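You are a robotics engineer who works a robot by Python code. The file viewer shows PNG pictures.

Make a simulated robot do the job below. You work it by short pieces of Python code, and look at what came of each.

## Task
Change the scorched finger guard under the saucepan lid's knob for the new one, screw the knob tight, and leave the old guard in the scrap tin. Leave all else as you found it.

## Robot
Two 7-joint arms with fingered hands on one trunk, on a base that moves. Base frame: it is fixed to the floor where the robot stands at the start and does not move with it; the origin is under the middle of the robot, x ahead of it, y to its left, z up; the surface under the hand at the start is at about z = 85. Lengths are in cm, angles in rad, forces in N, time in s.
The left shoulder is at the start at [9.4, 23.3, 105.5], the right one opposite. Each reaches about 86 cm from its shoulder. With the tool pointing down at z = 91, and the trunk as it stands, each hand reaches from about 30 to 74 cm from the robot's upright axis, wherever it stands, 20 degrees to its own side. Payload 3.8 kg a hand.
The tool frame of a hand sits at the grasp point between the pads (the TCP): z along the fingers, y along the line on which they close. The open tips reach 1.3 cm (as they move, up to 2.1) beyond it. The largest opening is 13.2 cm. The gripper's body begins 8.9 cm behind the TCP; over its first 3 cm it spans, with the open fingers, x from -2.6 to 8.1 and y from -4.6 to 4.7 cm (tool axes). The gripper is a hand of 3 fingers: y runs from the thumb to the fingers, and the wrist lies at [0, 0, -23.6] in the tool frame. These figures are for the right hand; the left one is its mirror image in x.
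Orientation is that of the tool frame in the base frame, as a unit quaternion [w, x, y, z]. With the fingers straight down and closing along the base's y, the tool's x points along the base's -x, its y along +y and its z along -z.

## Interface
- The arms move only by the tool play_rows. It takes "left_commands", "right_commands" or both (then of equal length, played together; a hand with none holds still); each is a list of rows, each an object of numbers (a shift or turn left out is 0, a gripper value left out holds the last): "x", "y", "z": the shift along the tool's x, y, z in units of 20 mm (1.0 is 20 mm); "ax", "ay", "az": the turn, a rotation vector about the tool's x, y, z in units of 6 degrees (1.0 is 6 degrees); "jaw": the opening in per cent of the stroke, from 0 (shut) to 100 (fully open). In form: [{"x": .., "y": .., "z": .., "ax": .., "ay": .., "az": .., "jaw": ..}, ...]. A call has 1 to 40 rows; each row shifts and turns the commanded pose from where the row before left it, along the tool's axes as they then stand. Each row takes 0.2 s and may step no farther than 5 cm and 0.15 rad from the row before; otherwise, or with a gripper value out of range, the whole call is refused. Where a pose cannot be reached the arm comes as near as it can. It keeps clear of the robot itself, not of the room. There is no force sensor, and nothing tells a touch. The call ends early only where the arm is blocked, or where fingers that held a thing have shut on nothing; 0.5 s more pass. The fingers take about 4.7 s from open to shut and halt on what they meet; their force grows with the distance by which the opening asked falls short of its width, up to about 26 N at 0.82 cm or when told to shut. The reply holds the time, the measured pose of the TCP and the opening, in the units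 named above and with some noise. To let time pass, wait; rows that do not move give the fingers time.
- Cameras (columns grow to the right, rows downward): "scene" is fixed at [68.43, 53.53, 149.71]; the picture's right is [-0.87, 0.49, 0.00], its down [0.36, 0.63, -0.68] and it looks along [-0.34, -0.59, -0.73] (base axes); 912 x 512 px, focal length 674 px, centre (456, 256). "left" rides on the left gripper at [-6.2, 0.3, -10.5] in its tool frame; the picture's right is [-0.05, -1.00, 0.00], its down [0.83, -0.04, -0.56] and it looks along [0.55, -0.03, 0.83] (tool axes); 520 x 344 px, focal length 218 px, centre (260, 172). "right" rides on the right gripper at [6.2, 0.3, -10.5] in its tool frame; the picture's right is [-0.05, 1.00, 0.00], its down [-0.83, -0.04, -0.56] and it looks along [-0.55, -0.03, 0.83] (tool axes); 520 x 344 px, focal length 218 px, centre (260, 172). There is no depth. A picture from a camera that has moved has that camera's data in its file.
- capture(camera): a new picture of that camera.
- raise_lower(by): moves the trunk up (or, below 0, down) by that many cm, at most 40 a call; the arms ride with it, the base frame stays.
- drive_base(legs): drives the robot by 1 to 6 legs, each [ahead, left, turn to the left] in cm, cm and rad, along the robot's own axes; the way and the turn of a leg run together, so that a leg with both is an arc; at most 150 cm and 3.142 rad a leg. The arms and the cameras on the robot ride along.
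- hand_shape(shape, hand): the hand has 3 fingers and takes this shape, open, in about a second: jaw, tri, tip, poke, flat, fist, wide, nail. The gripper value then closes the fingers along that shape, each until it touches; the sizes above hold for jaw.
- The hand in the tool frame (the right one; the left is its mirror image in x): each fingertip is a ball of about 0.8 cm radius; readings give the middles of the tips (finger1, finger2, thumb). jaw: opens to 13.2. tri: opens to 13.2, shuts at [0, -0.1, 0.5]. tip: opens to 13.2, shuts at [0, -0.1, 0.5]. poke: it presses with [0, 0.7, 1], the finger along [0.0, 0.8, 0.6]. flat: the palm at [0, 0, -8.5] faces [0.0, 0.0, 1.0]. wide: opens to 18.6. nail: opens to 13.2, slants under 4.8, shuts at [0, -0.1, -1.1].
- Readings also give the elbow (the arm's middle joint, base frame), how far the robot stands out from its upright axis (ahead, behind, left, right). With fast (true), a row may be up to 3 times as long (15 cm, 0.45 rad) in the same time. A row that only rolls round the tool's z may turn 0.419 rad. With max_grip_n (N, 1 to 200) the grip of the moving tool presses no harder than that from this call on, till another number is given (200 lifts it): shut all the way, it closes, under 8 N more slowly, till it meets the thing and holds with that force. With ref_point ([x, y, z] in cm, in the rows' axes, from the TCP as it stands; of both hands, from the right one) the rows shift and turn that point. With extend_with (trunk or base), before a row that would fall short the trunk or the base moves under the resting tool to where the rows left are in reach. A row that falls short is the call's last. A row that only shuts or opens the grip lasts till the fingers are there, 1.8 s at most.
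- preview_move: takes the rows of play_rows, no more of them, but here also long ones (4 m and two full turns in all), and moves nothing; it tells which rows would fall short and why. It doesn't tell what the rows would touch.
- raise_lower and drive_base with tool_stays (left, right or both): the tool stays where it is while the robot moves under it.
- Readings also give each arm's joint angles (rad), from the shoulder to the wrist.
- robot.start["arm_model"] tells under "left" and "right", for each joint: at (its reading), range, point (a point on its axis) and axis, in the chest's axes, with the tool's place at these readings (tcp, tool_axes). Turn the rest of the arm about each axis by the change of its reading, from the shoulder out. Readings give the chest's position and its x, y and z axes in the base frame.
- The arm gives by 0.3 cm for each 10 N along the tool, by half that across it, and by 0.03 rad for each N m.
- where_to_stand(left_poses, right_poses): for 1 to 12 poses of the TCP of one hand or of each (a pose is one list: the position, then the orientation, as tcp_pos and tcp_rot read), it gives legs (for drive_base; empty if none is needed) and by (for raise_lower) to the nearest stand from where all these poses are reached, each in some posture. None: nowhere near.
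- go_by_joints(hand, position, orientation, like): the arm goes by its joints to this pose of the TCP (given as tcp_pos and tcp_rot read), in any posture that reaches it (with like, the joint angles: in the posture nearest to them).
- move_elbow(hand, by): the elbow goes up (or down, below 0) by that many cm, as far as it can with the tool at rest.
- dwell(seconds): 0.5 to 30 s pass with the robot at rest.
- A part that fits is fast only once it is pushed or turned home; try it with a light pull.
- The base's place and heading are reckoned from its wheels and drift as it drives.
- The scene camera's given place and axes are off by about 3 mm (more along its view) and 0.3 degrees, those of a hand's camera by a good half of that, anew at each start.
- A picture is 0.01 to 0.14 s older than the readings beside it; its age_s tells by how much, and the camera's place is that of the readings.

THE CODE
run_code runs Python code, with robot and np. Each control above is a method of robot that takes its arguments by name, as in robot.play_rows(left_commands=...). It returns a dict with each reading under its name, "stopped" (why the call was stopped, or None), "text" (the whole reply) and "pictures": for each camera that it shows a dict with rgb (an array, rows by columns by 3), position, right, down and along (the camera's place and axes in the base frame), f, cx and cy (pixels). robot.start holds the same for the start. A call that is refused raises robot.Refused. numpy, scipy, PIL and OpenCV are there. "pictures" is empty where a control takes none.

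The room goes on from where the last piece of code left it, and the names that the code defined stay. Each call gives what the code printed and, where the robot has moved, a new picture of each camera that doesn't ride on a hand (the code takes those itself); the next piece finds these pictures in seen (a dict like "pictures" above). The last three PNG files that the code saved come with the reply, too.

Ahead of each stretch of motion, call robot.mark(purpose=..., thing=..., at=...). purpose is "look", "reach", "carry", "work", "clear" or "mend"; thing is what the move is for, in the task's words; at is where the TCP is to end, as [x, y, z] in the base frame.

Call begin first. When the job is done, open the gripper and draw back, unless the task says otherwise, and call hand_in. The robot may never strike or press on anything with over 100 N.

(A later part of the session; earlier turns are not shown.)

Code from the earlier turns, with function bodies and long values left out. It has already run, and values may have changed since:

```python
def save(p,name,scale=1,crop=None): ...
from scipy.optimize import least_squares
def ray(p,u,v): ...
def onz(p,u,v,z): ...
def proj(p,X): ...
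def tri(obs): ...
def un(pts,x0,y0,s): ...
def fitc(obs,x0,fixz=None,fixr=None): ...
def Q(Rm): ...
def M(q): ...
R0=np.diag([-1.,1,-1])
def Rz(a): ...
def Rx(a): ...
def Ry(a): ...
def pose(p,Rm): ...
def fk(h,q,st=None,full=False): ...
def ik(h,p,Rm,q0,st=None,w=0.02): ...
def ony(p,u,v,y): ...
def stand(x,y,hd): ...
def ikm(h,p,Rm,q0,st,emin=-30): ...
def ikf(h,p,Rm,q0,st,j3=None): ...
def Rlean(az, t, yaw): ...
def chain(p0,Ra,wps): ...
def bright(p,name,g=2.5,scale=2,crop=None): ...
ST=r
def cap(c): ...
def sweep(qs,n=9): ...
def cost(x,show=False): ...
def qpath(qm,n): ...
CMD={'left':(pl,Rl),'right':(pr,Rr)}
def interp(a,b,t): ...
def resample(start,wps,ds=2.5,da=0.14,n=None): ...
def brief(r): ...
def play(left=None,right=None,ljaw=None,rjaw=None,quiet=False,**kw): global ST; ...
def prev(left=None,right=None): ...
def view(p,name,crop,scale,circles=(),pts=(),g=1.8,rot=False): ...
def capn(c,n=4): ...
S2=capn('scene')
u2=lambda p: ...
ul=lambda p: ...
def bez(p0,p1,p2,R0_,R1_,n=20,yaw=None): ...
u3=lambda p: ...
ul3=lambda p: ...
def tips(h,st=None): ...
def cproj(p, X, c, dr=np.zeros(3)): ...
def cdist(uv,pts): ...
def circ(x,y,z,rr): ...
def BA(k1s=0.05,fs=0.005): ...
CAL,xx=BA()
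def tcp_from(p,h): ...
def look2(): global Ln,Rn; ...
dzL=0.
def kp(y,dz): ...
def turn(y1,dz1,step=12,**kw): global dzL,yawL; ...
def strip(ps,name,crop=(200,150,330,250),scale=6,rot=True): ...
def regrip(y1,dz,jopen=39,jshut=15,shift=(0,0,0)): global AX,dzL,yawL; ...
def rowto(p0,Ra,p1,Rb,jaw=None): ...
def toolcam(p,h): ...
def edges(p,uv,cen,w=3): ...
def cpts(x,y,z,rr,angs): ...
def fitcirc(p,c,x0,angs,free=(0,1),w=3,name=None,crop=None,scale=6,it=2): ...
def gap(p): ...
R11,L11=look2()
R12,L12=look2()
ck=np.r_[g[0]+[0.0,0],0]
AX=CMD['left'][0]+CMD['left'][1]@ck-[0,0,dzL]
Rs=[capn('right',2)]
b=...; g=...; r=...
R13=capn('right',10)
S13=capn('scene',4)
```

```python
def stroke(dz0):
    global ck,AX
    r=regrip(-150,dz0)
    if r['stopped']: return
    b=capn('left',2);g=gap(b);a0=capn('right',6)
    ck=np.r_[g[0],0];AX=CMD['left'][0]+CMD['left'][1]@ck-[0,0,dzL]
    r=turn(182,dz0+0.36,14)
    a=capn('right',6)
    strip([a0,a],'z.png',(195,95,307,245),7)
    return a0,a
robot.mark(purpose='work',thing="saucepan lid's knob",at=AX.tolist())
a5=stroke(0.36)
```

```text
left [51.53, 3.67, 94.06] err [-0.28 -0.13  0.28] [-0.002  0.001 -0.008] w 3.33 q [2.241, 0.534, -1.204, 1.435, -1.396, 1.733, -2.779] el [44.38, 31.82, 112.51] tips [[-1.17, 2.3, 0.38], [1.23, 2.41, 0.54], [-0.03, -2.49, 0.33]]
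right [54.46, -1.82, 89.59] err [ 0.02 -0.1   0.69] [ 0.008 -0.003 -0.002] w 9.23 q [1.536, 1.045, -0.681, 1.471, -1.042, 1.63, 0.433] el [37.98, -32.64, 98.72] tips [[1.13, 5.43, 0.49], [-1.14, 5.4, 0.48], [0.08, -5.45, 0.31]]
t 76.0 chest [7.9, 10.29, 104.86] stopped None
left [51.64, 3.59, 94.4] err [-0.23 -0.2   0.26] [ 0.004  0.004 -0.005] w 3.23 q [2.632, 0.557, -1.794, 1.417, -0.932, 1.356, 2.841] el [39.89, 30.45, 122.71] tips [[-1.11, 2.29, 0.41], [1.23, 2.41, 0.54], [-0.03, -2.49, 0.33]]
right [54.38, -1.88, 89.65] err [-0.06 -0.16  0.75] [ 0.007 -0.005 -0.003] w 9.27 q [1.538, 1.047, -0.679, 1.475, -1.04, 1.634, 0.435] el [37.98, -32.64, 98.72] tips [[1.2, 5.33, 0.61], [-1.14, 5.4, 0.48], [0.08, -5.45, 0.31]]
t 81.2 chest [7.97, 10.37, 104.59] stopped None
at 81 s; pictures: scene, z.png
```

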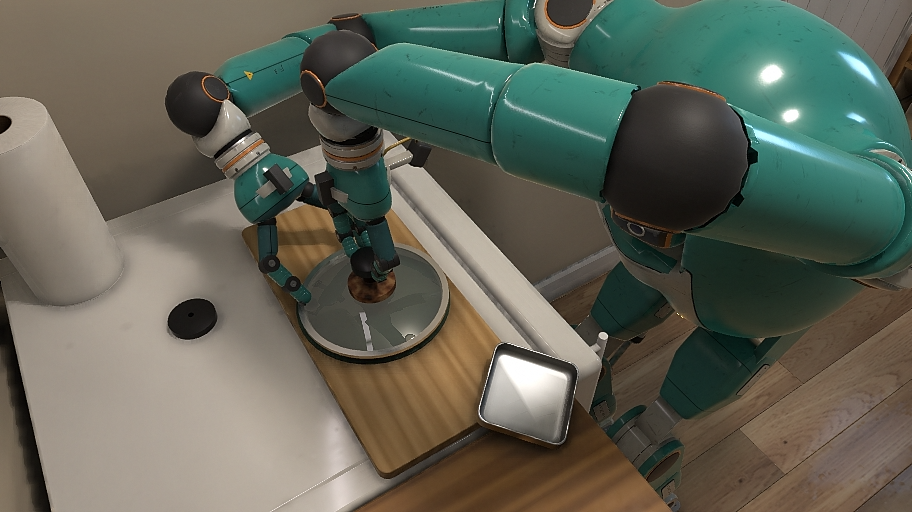

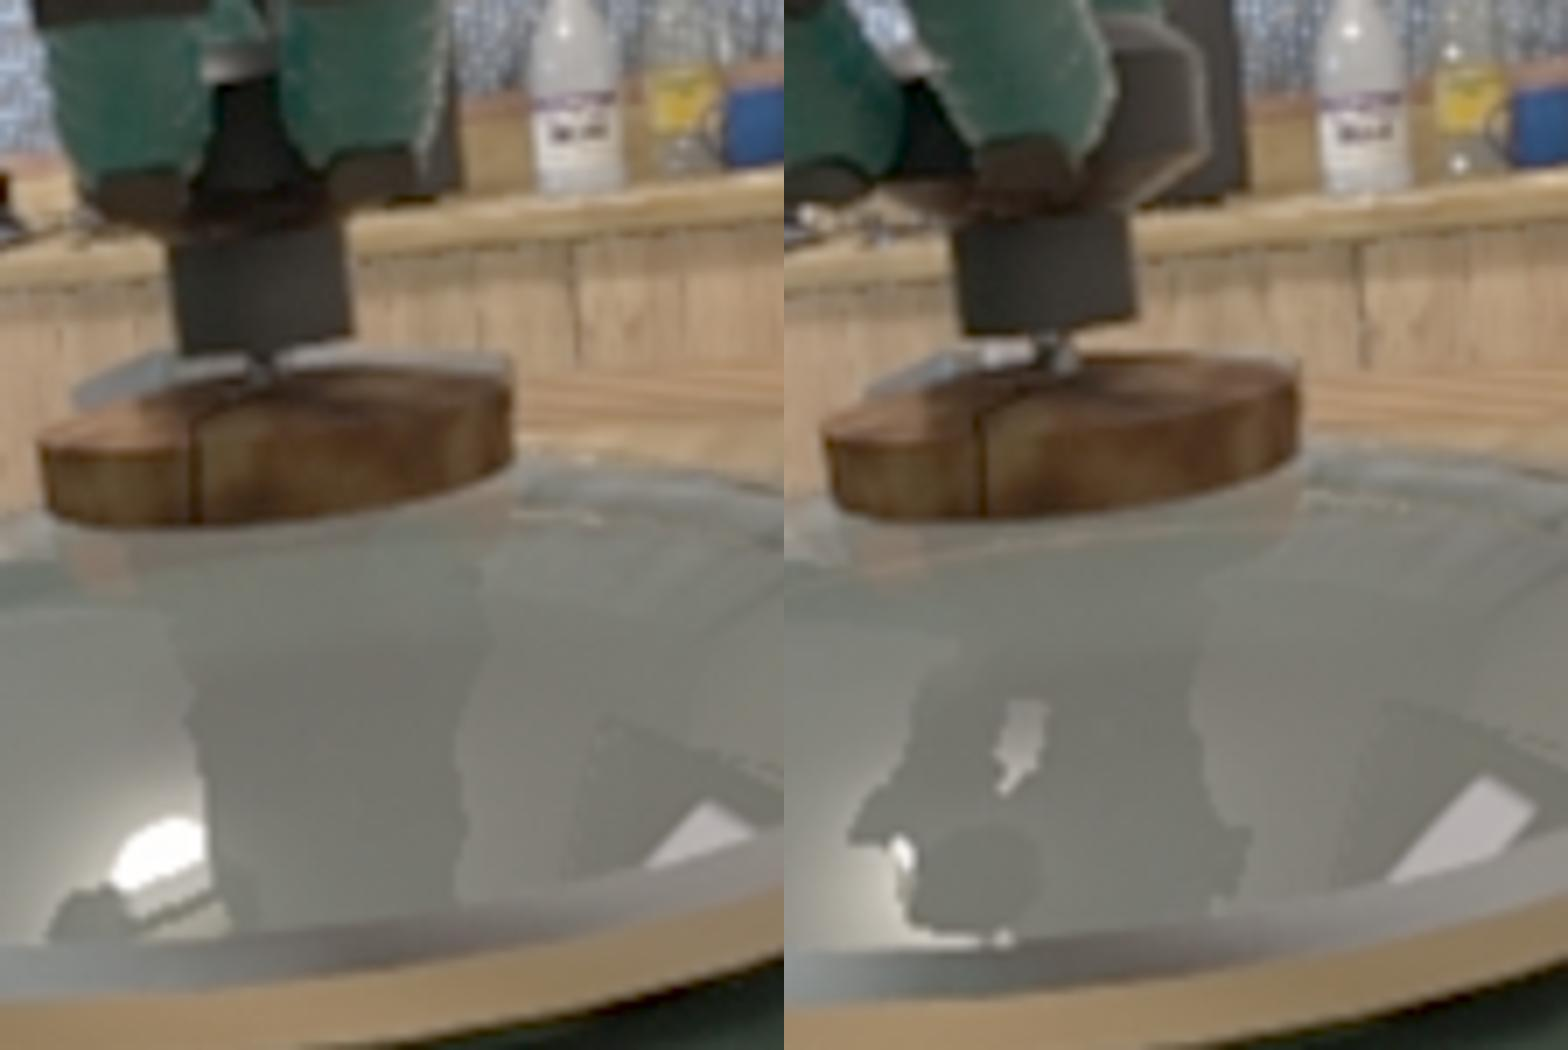

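```python
a6=stroke(0.36)
```

```text
left [51.68, 3.54, 94.2] err [-0.19 -0.25  0.42] [ 0.002  0.007 -0.008] w 3.32 q [2.241, 0.527, -1.197, 1.421, -1.396, 1.747, -2.786] el [44.05, 31.71, 112.11] tips [[-1.11, 2.34, 0.38], [1.23, 2.41, 0.54], [-0.03, -2.49, 0.33]]
right [54.44, -1.81, 89.59] err [-0.   -0.09  0.69] [ 0.006 -0.005 -0.002] w 9.27 q [1.538, 1.045, -0.681, 1.473, -1.042, 1.632, 0.433] el [37.98, -32.64, 98.72] tips [[1.17, 5.3, 0.45], [-1.14, 5.4, 0.48], [0.08, -5.45, 0.31]]
t 86.0 chest [7.97, 10.39, 104.61] stopped None
left [51.83, 3.5, 94.69] err [-0.1  -0.24  0.55] [ 0.002  0.006 -0.005] w 3.27 q [2.628, 0.557, -1.785, 1.407, -0.93, 1.365, 2.834] el [39.95, 30.6, 122.92] tips [[-1.28, 2.34, 0.52], [1.23, 2.41, 0.54], [-0.03, -2.49, 0.33]]
right [54.37, -1.92, 89.46] err [-0.07 -0.2   0.56] [ 0.008 -0.002  0.008] w 9.26 q [1.539, 1.044, -0.681, 1.471, -1.04, 1.637, 0.428] el [38.06, -32.36, 98.7] tips [[1.17, 5.3, 0.45], [-1.14, 5.4, 0.48], [0.08, -5.45, 0.31]]
t 91.3 chest [7.96, 10.37, 104.6] stopped None
at 91 s; pictures: scene, z.png
```

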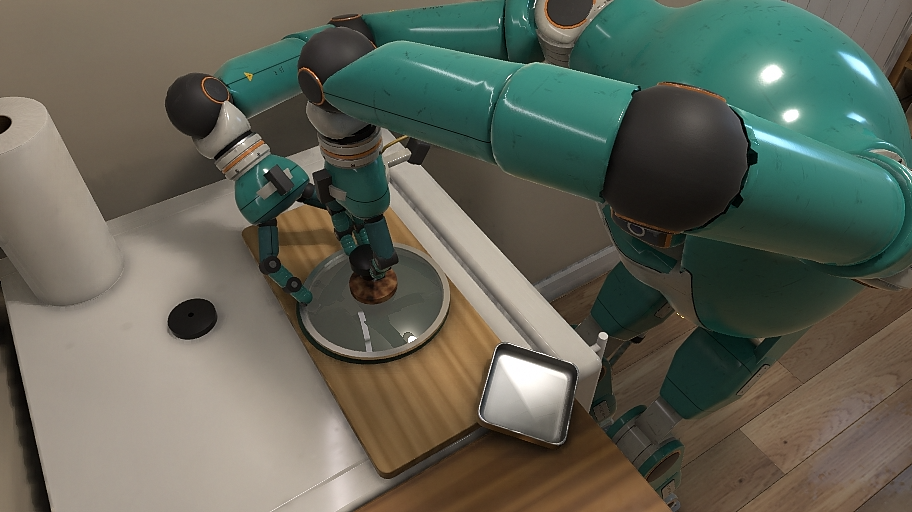

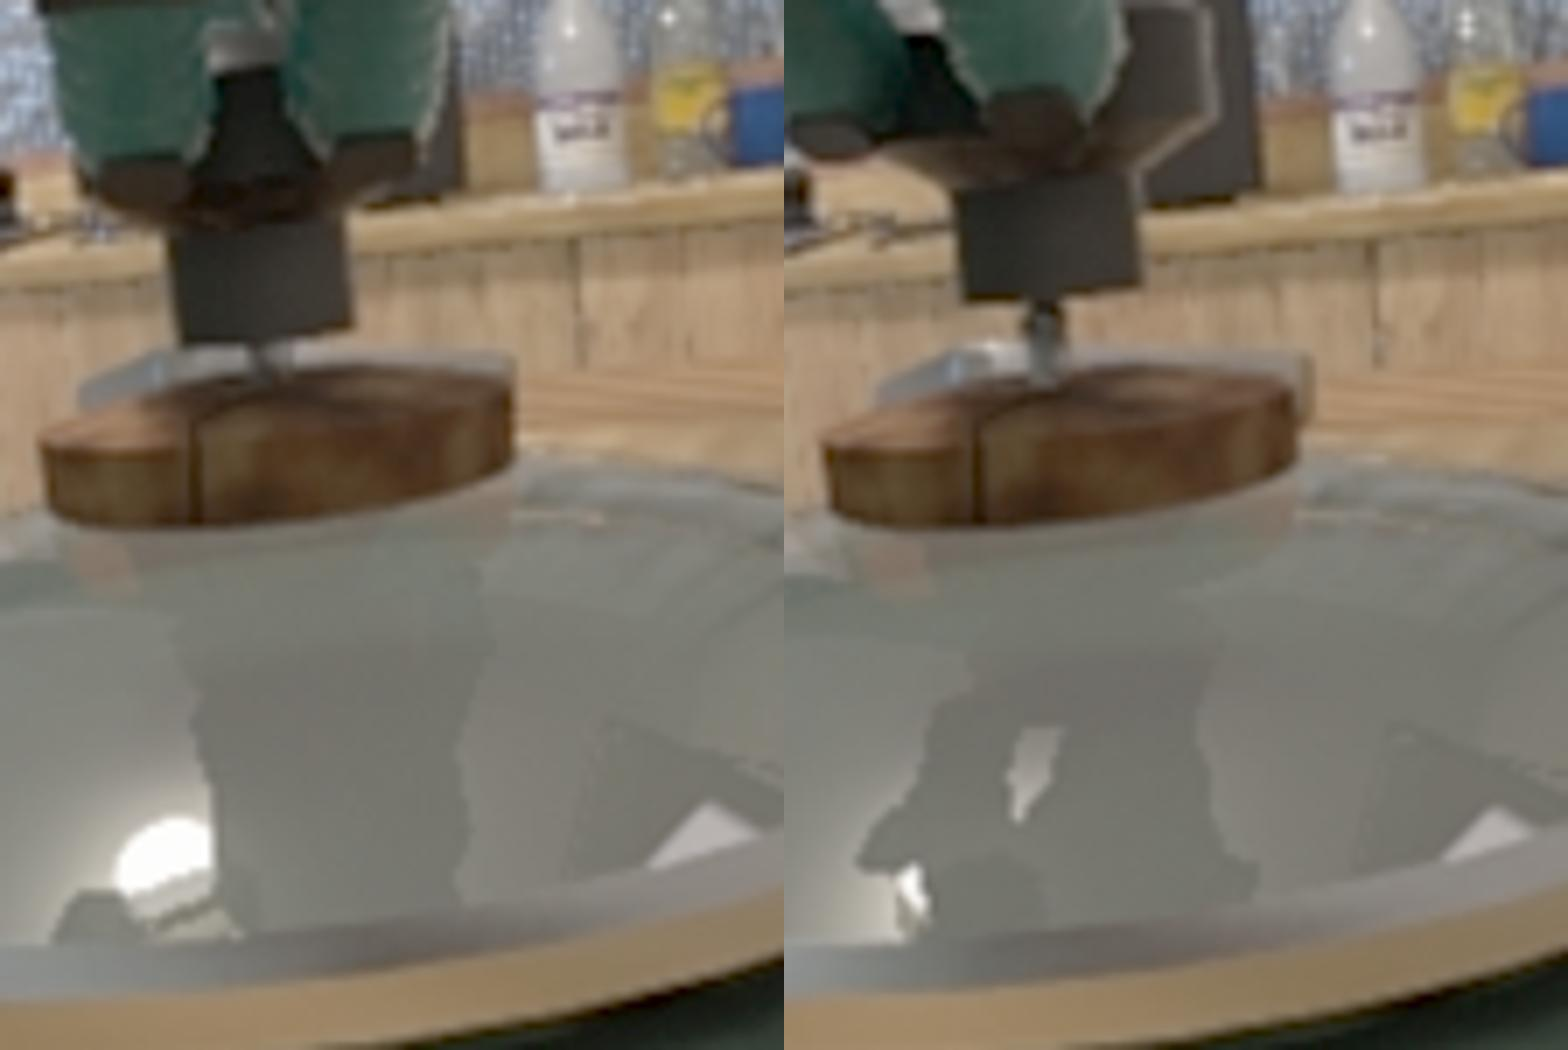

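```python
REF=dict(R=capn('right',8),L=capn('left',8),S=capn('scene',6),cmd=CMD['left'],st=ST,rcmd=CMD['right'])
print(tcp_from(REF['L'],'left')[0],tcp_from(REF['R'],'right')[0])
p0,RL=CMD['left']
robot.mark(purpose='carry',thing="saucepan lid's knob",at=[53.,42.,97.])
r=play(resample(CMD['left'],[(p0+[0,0,2.0],RL)],n=4))
R14,L14=look2();R14=capn('right',8)
strip([REF['R'],R14],'z.png',(228,160,312,260),9)
```

```text
[51.7830704   3.31789454 94.55506778] [54.24559066 -1.90636602 89.57354179]
left [51.82, 3.54, 96.66] err [-0.11 -0.2   0.52] [ 0.002  0.008 -0.011] w 3.26 q [2.649, 0.564, -1.77, 1.382, -0.915, 1.405, 2.817] el [39.61, 30.55, 123.47] tips [[-1.28, 2.34, 0.52], [1.23, 2.41, 0.54], [-0.03, -2.49, 0.33]]
right [54.37, -1.92, 89.47] err [-0.07 -0.2   0.57] [ 0.008 -0.006  0.008] w 9.29 q [1.538, 1.045, -0.681, 1.473, -1.04, 1.635, 0.428] el [37.73, -32.45, 98.28] tips [[1.17, 5.3, 0.45], [-1.14, 5.4, 0.48], [0.08, -5.45, 0.31]]
t 93.1 chest [7.96, 10.37, 104.6] stopped None
cam-tcp err R [-0.27 -0.08  0.79] L [-0.05 -0.19  0.45]
at 93 s; pictures: scene, r.png, l.png, z.png
```

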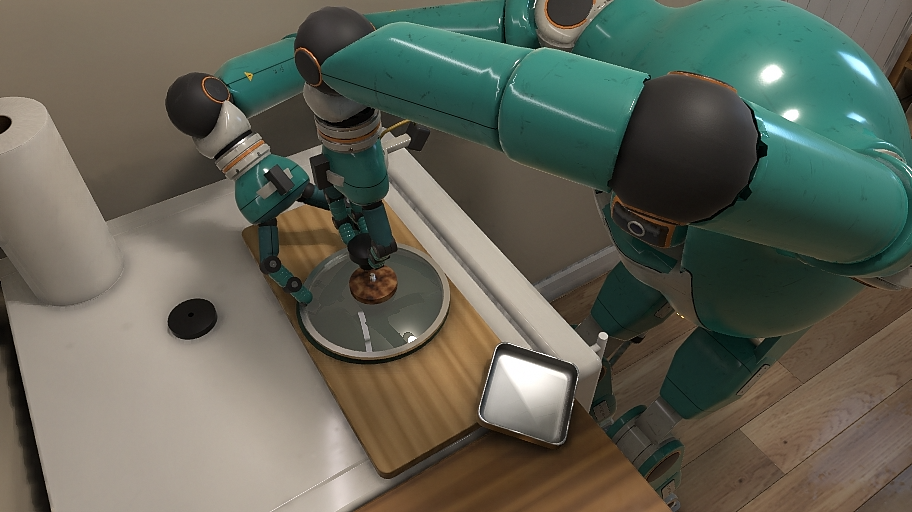

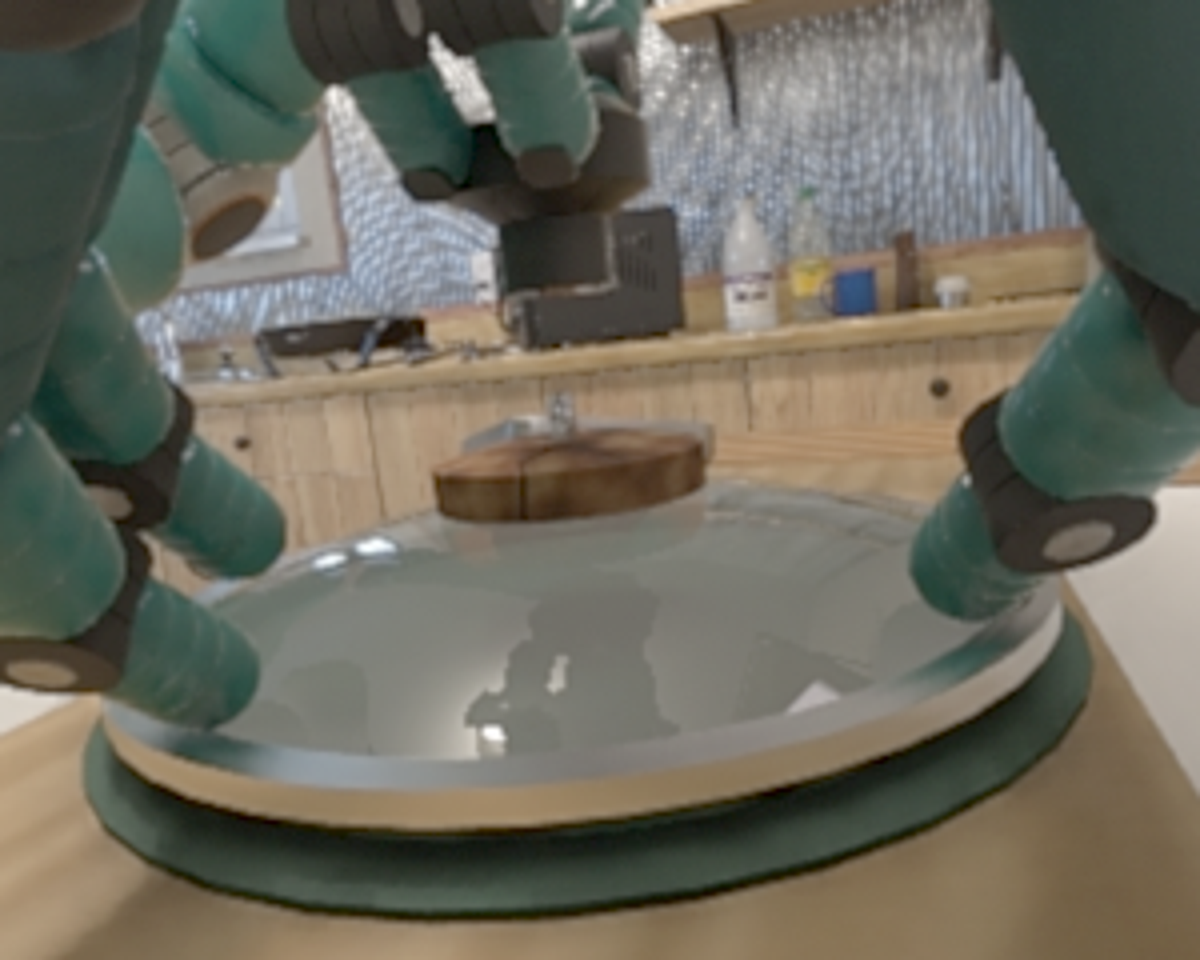

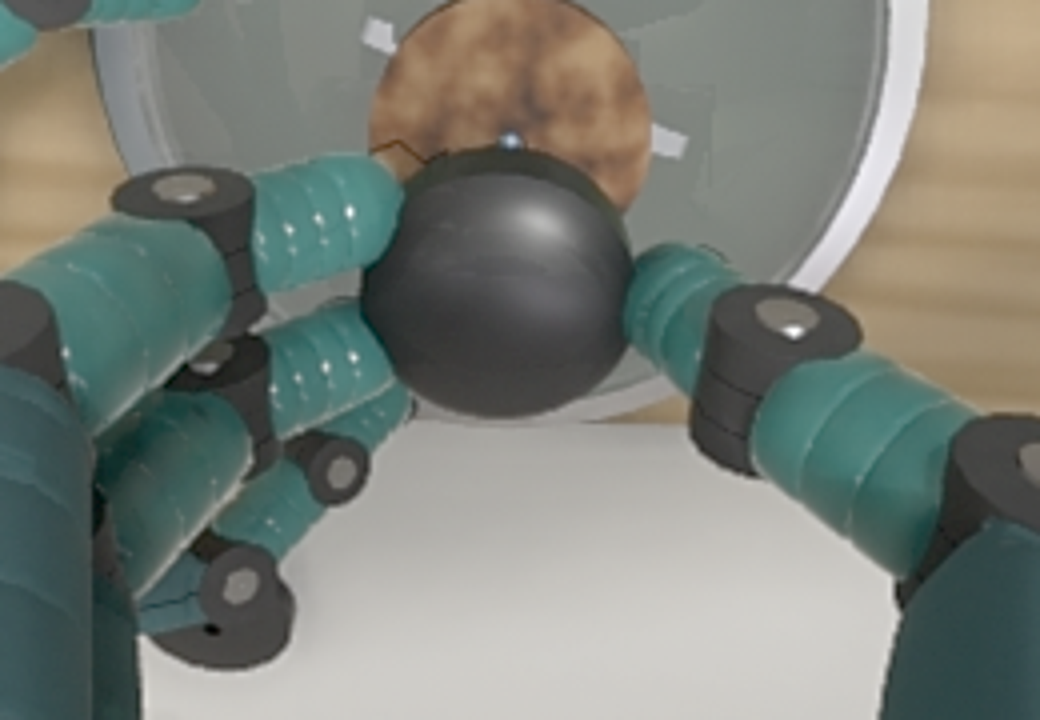

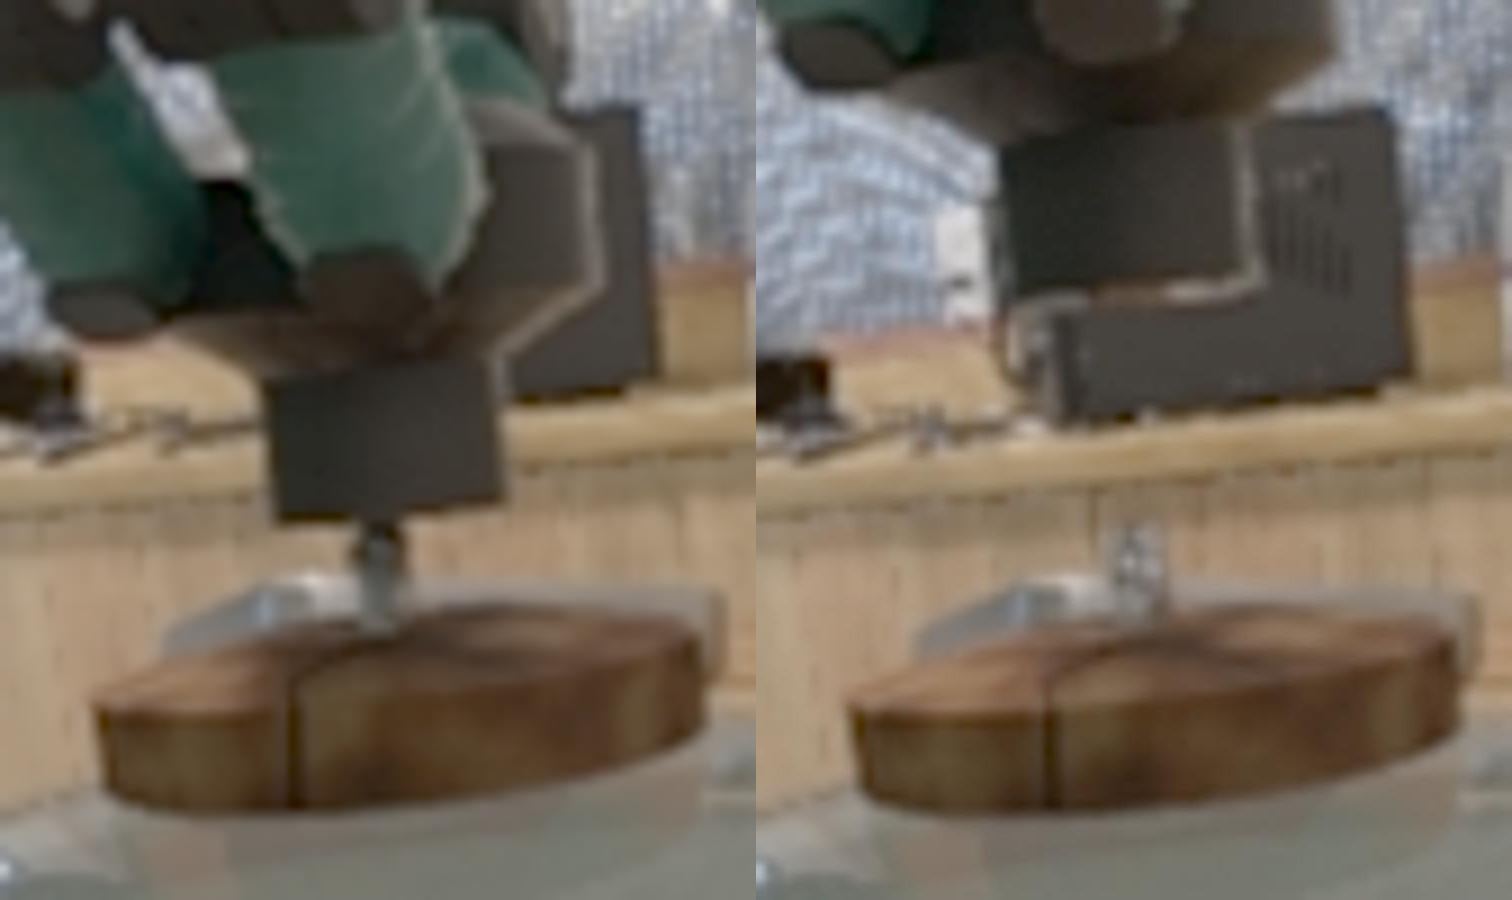

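```python
RG=Rz(90)@R0
REF['L2']=capn('left',8);REF['cmd2']=CMD['left'];REF['st2']=ST;REF['R2']=R14;REF['S2']=capn('scene',6)
p0=CMD['left'][0];park=np.array([53.,42.,97.])
sl=resample(CMD['left'],bez(p0,p0+[0,8,2],park,RL,RL),n=14)
q0_,Rq=CMD['right'];over=np.array([51.72,3.45,93.8])
sr=resample(CMD['right'],[(q0_+[0,0,2.2],Rq)],n=4)
sr+=resample(sr[-1],bez(sr[-1][0],q0_+[0,0,5.5],over,Rq,RG),n=12)
if prev(sl,sr):
    robot.mark(purpose='reach',thing='scorched finger guard',at=over.tolist())
    r=play(sl,sr,rjaw=[70]*4+[54])
    R15=capn('right',6);view(R15,'r.png',(130,20,390,260),4)
```

```text
every row is in reach
left fingertips at the last pose, as now bent (base frame): [[51.9, 39.4, 97.0], [54.3, 39.4, 97.0], [53.0, 44.2, 97.2]]
right fingertips at the last pose, as now bent (base frame): [[46.3, 2.1, 93.4], [46.3, 4.5, 93.4], [57.2, 3.3, 93.5]]
left [53.21, 41.71, 97.62] err [ 0.21 -0.29  0.62] [ 0.004  0.002 -0.011] w 3.2 q [2.597, 1.527, -1.857, 1.752, -1.152, 1.597, 2.279] el [28.41, 58.1, 119.28] tips [[-1.28, 2.34, 0.52], [1.23, 2.41, 0.54], [-0.03, -2.49, 0.33]]
right [51.72, 3.1, 93.9] err [ 0.   -0.35  0.1 ] [-0.     0.003 -0.   ] w 7.07 q [2.114, 0.927, -1.136, 1.766, -1.361, 1.761, 1.347] el [42.38, -24.34, 111.47] tips [[1.22, 4.39, 0.57], [-1.24, 4.29, 0.56], [0.1, -4.41, 0.39]]
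t 97.5 chest [7.89, 10.3, 104.76] stopped None
at 97 s; pictures: scene, r.png
```

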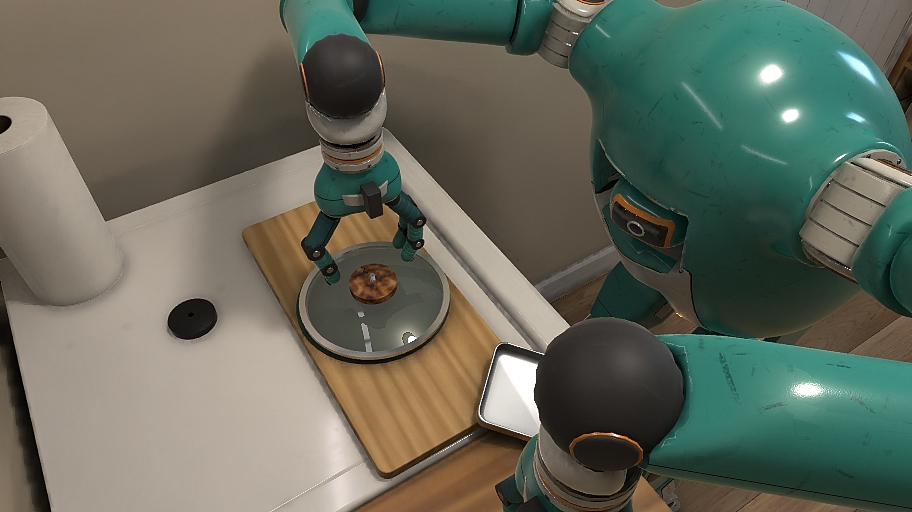

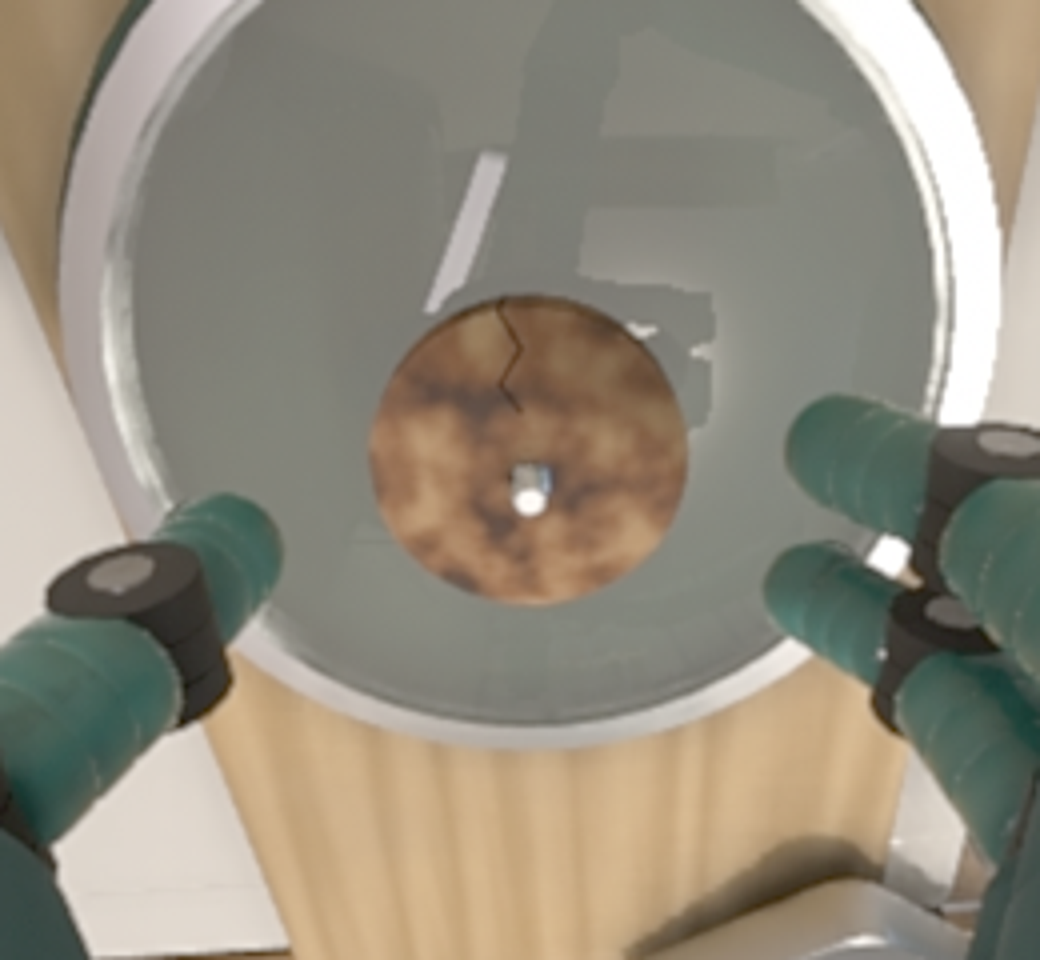

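```python
q=toolcam(R15,'right')
rimR_ang=np.r_[np.arange(50,100,4),np.arange(150,215,4),np.arange(250,300,4)]
print(fitcirc(q,CAL[1],[0,0,6.0,8.96],rimR_ang,free=(0,1,2),w=4,name='r.png',crop=(130,0,390,220),scale=4))
print(fitcirc(q,CAL[1],[0,0,3.55,2.78],np.arange(70,291,8),free=(0,1,2),w=5,name='z.png',crop=(215,85,310,180),scale=9))
print(fitcirc(q,CAL[1],[0,0,3.55,2.78],np.arange(70,291,8),free=(0,1,3),w=5))
def back(p,c,uv,z):
    return least_squares(lambda x:cproj(p,[x[0],x[1],z],c)[0]-uv,onz(p,*uv,z)[:2]).x.round(3)
print('stud tip',back(q,CAL[1],un([(529,501)],130,20,4)[0],93.9-91.6))
print(tcp_from(R15,'right')[0])
print(cproj(q,np.array(ST['right_fingertips']),CAL[1]),un([(838,445),(812,588),(228,548)],130,20,4))
```

```text
(array([-0.207, -0.021,  6.109,  8.96 ]), np.float64(0.4))
(array([-0.144, -0.06 ,  3.642,  2.78 ]), np.float64(0.27))
(array([-0.099, -0.06 ,  3.55 ,  2.762]), np.float64(0.27))
stud tip [ 0.002 -0.072]
[51.52304309  3.31826082 94.01260667]
[[343.57378145 136.46952214]
 [335.16995218 173.59342891]
 [187.41558621 162.67568965]] [(339.5, 131.25), (333.0, 167.0), (187.0, 157.0)]
at 97 s; pictures: r.png, z.png
```

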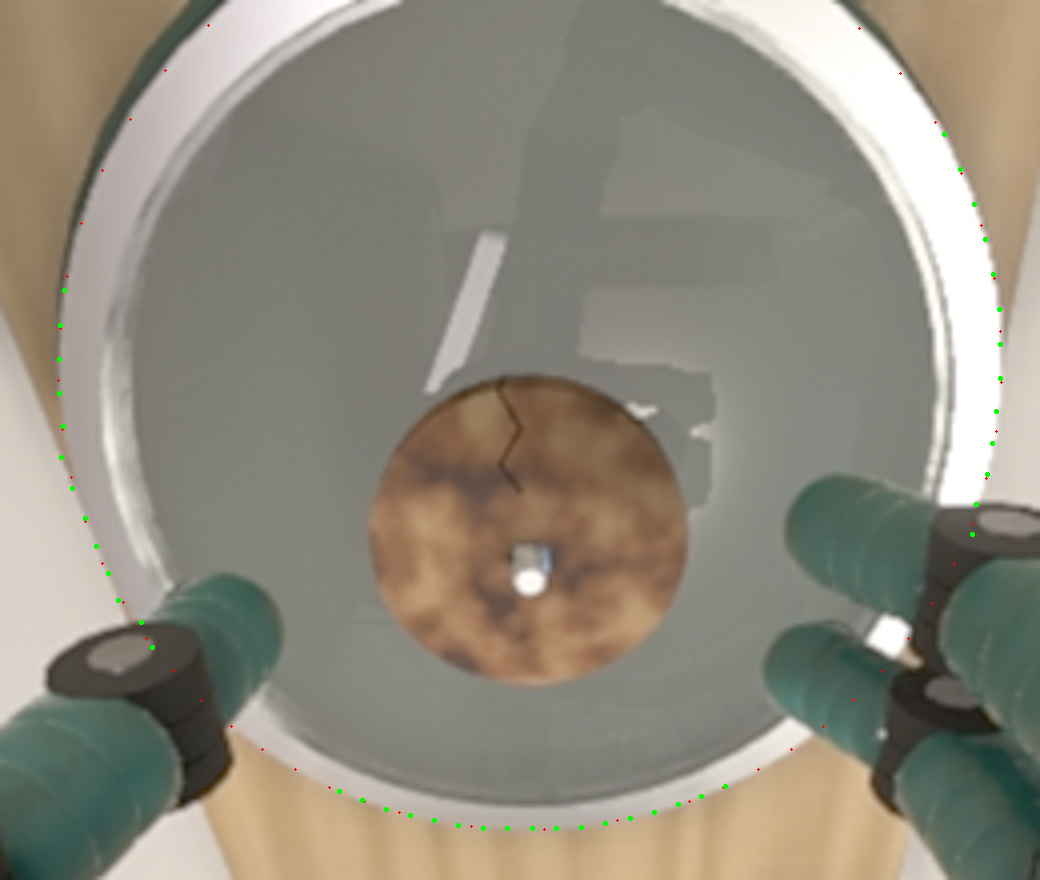

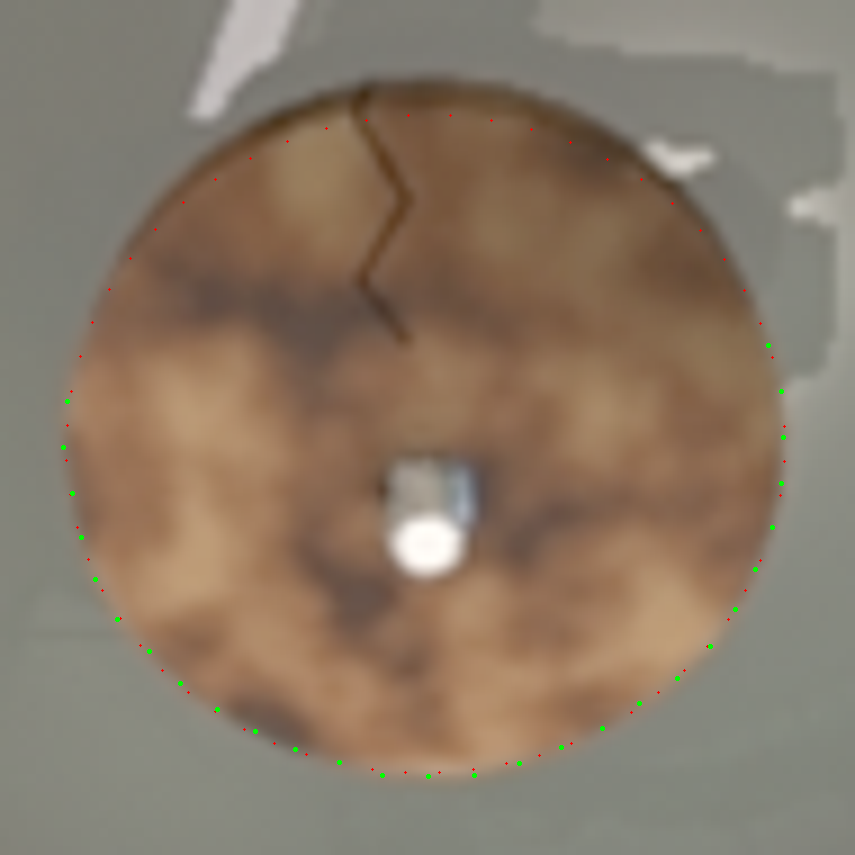

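```python
pgd=over+[0.08,0.14,-3.2]
robot.mark(purpose='reach',thing='scorched finger guard',at=pgd.tolist())
r=play(right=resample(CMD['right'],[(pgd,RG)],n=5),rjaw=49)
R16=capn('right',6)
q=toolcam(R16,'right');gang=np.r_[np.arange(130,245,6),np.arange(84,97,6)]
print(tcp_from(R16,'right')[0],fitcirc(q,CAL[1],[0,0,0.45,2.78],gang,free=(0,1,2),w=5,name='z.png',crop=(160,80,360,230),scale=6))
print(fitcirc(q,CAL[1],[0,0,2.9,8.96],np.r_[np.arange(45,70,3),np.arange(160,205,4),np.arange(280,310,4)],free=(0,1,2),w=4,name='r.png',crop=(100,0,420,250),scale=3))
view(capn('scene'),'s.png',(320,240,430,320),9)
```

```text
left [53.21, 41.72, 97.62] err [ 0.21 -0.28  0.62] [ 0.004  0.002 -0.011] w 3.23 q [2.599, 1.527, -1.857, 1.752, -1.152, 1.597, 2.279] el [28.41, 58.1, 119.28] tips [[-1.28, 2.34, 0.52], [1.17, 2.26, 0.46], [0.03, -2.4, 0.45]]
right [51.89, 3.26, 90.64] err [ 0.09 -0.33  0.04] [0.    0.003 0.   ] w 6.42 q [2.059, 0.92, -1.161, 1.792, -1.415, 1.714, 1.354] el [42.53, -24.71, 109.38] tips [[1.22, 4.03, 0.5], [-1.19, 3.99, 0.46], [0.0, -4.09, 0.41]]
t 98.8 chest [7.9, 10.3, 104.76] stopped None
[51.83920933  3.50993476 90.72349012] (array([-0.028,  0.054,  0.451,  2.78 ]), np.float64(0.37))
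(array([-0.033,  0.074,  2.846,  8.96 ]), np.float64(0.33))
at 99 s; pictures: scene, z.png, r.png, s.png
```

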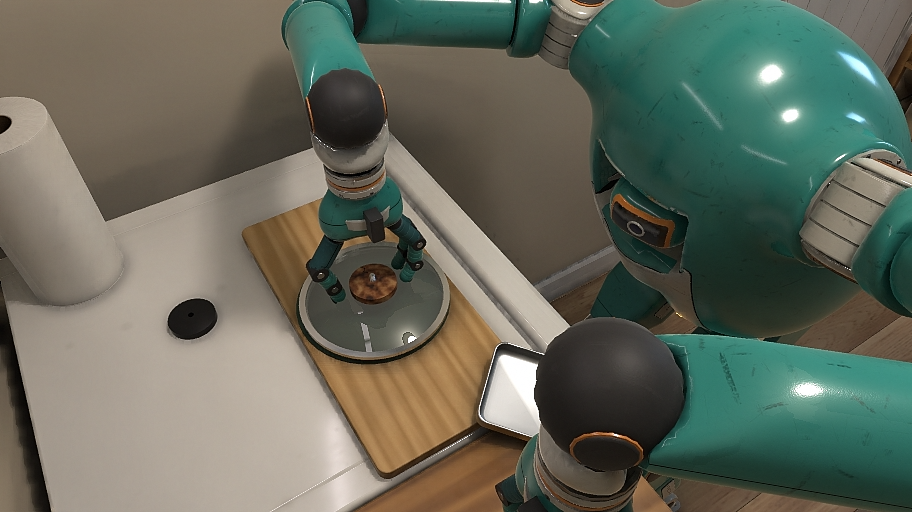

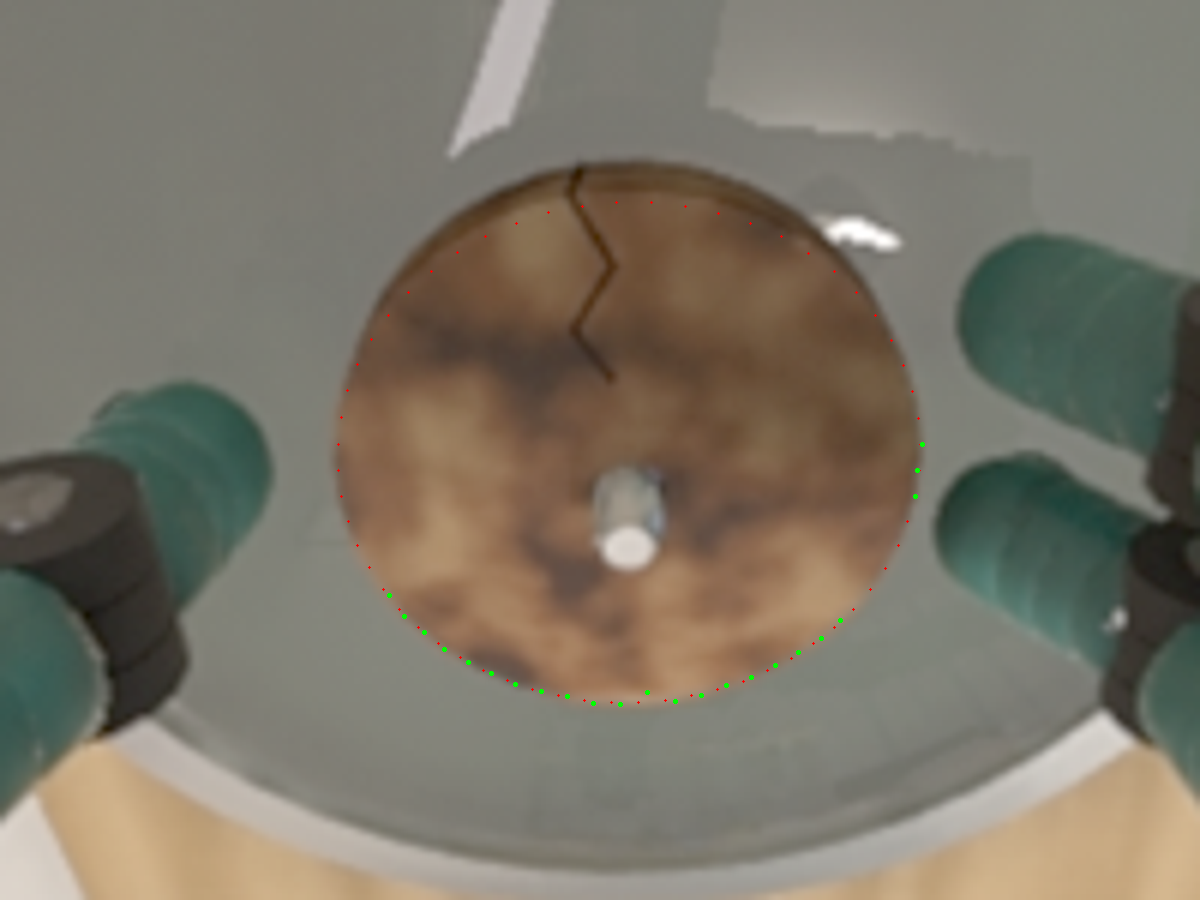

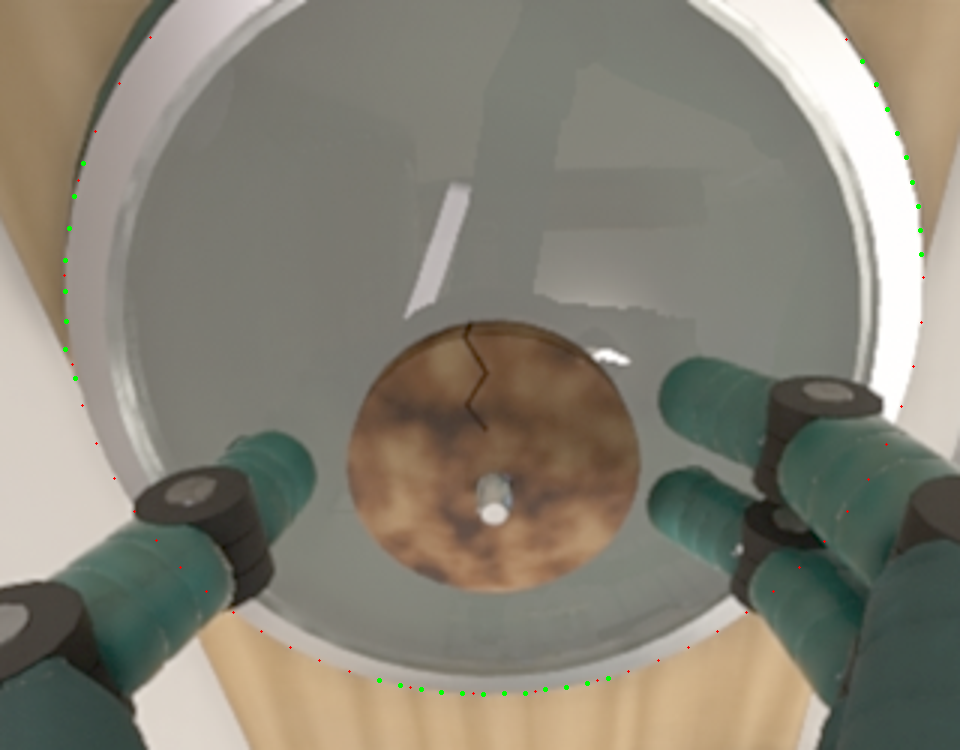

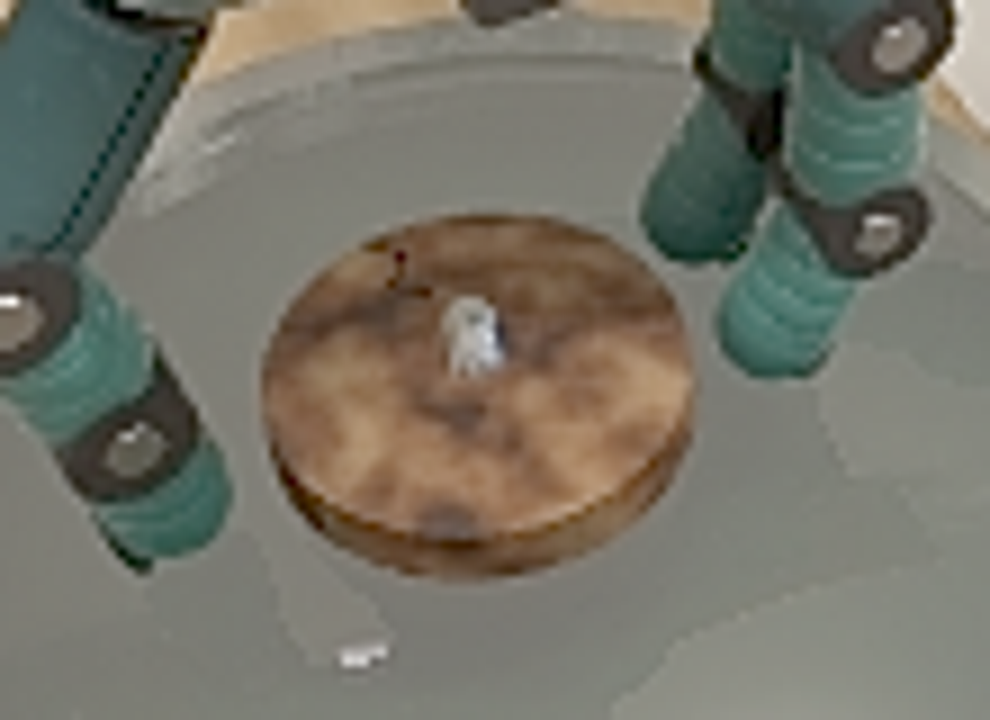

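```python
pgd=pgd+[0,0,-0.12]
r=play(right=[(pgd,RG),(pgd,RG)],rjaw=[49,25],max_grip_n=10)
R17=capn('right',8);S17=capn('scene',6);ST17=ST
rim2=np.r_[np.arange(45,70,3),np.arange(160,205,4),np.arange(280,305,4)];gang=np.arange(135,240,5)
q=toolcam(R17,'right');print(tcp_from(R17,'right')[0],fitcirc(q,CAL[1],[0,0,2.8,8.96],rim2,free=(0,1,2),w=4))
view(R17,'z.png',(160,80,360,230),6)
if 4.6<r['right_grip_width']<5.9:
    robot.mark(purpose='carry',thing='scorched finger guard',at=[42.6,24.8,87.8])
    r=play(right=resample(CMD['right'],[(pgd+[0,0,3.0],RG)],n=6))
    R18=capn('right',8);S18=capn('scene',6)
    view(R18,'r.png',(160,80,360,230),6);view(S18,'s.png',(320,220,430,320),9)
```

```text
left [53.13, 41.74, 97.64] err [ 0.13 -0.26  0.64] [ 0.004  0.002 -0.011] w 3.23 q [2.599, 1.529, -1.857, 1.754, -1.152, 1.597, 2.279] el [28.41, 58.1, 119.28] tips [[-1.28, 2.34, 0.52], [1.17, 2.26, 0.46], [0.03, -2.4, 0.45]]
right [51.65, 3.35, 90.76] err [-0.15 -0.24  0.28] [0.001 0.007 0.   ] w 4.85 q [2.059, 0.92, -1.159, 1.791, -1.41, 1.716, 1.354] el [42.53, -24.71, 109.38] tips [[1.2, 3.16, 0.45], [-1.2, 3.33, 0.46], [0.02, -3.18, 0.5]]
t 100.1 chest [7.87, 10.3, 104.76] stopped None
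[51.57689893  3.46251101 90.72556224] (array([ 0.017, -0.071,  2.924,  8.96 ]), np.float64(0.24))
left [53.15, 41.74, 97.64] err [ 0.15 -0.26  0.64] [ 0.004  0.002 -0.011] w 3.23 q [2.599, 1.529, -1.857, 1.754, -1.152, 1.597, 2.279] el [28.41, 58.1, 119.28] tips [[-1.28, 2.34, 0.52], [1.17, 2.26, 0.46], [0.03, -2.4, 0.45]]
right [51.9, 3.43, 93.67] err [ 0.1  -0.16  0.19] [-0.001  0.001  0.   ] w 4.81 q [2.107, 0.918, -1.134, 1.761, -1.372, 1.759, 1.347] el [42.71, -24.28, 110.85] tips [[1.2, 3.16, 0.45], [-1.2, 3.33, 0.46], [0.02, -3.18, 0.5]]
t 101.7 chest [7.89, 10.3, 104.76] stopped None
at 102 s; pictures: scene, z.png, r.png, s.png
```

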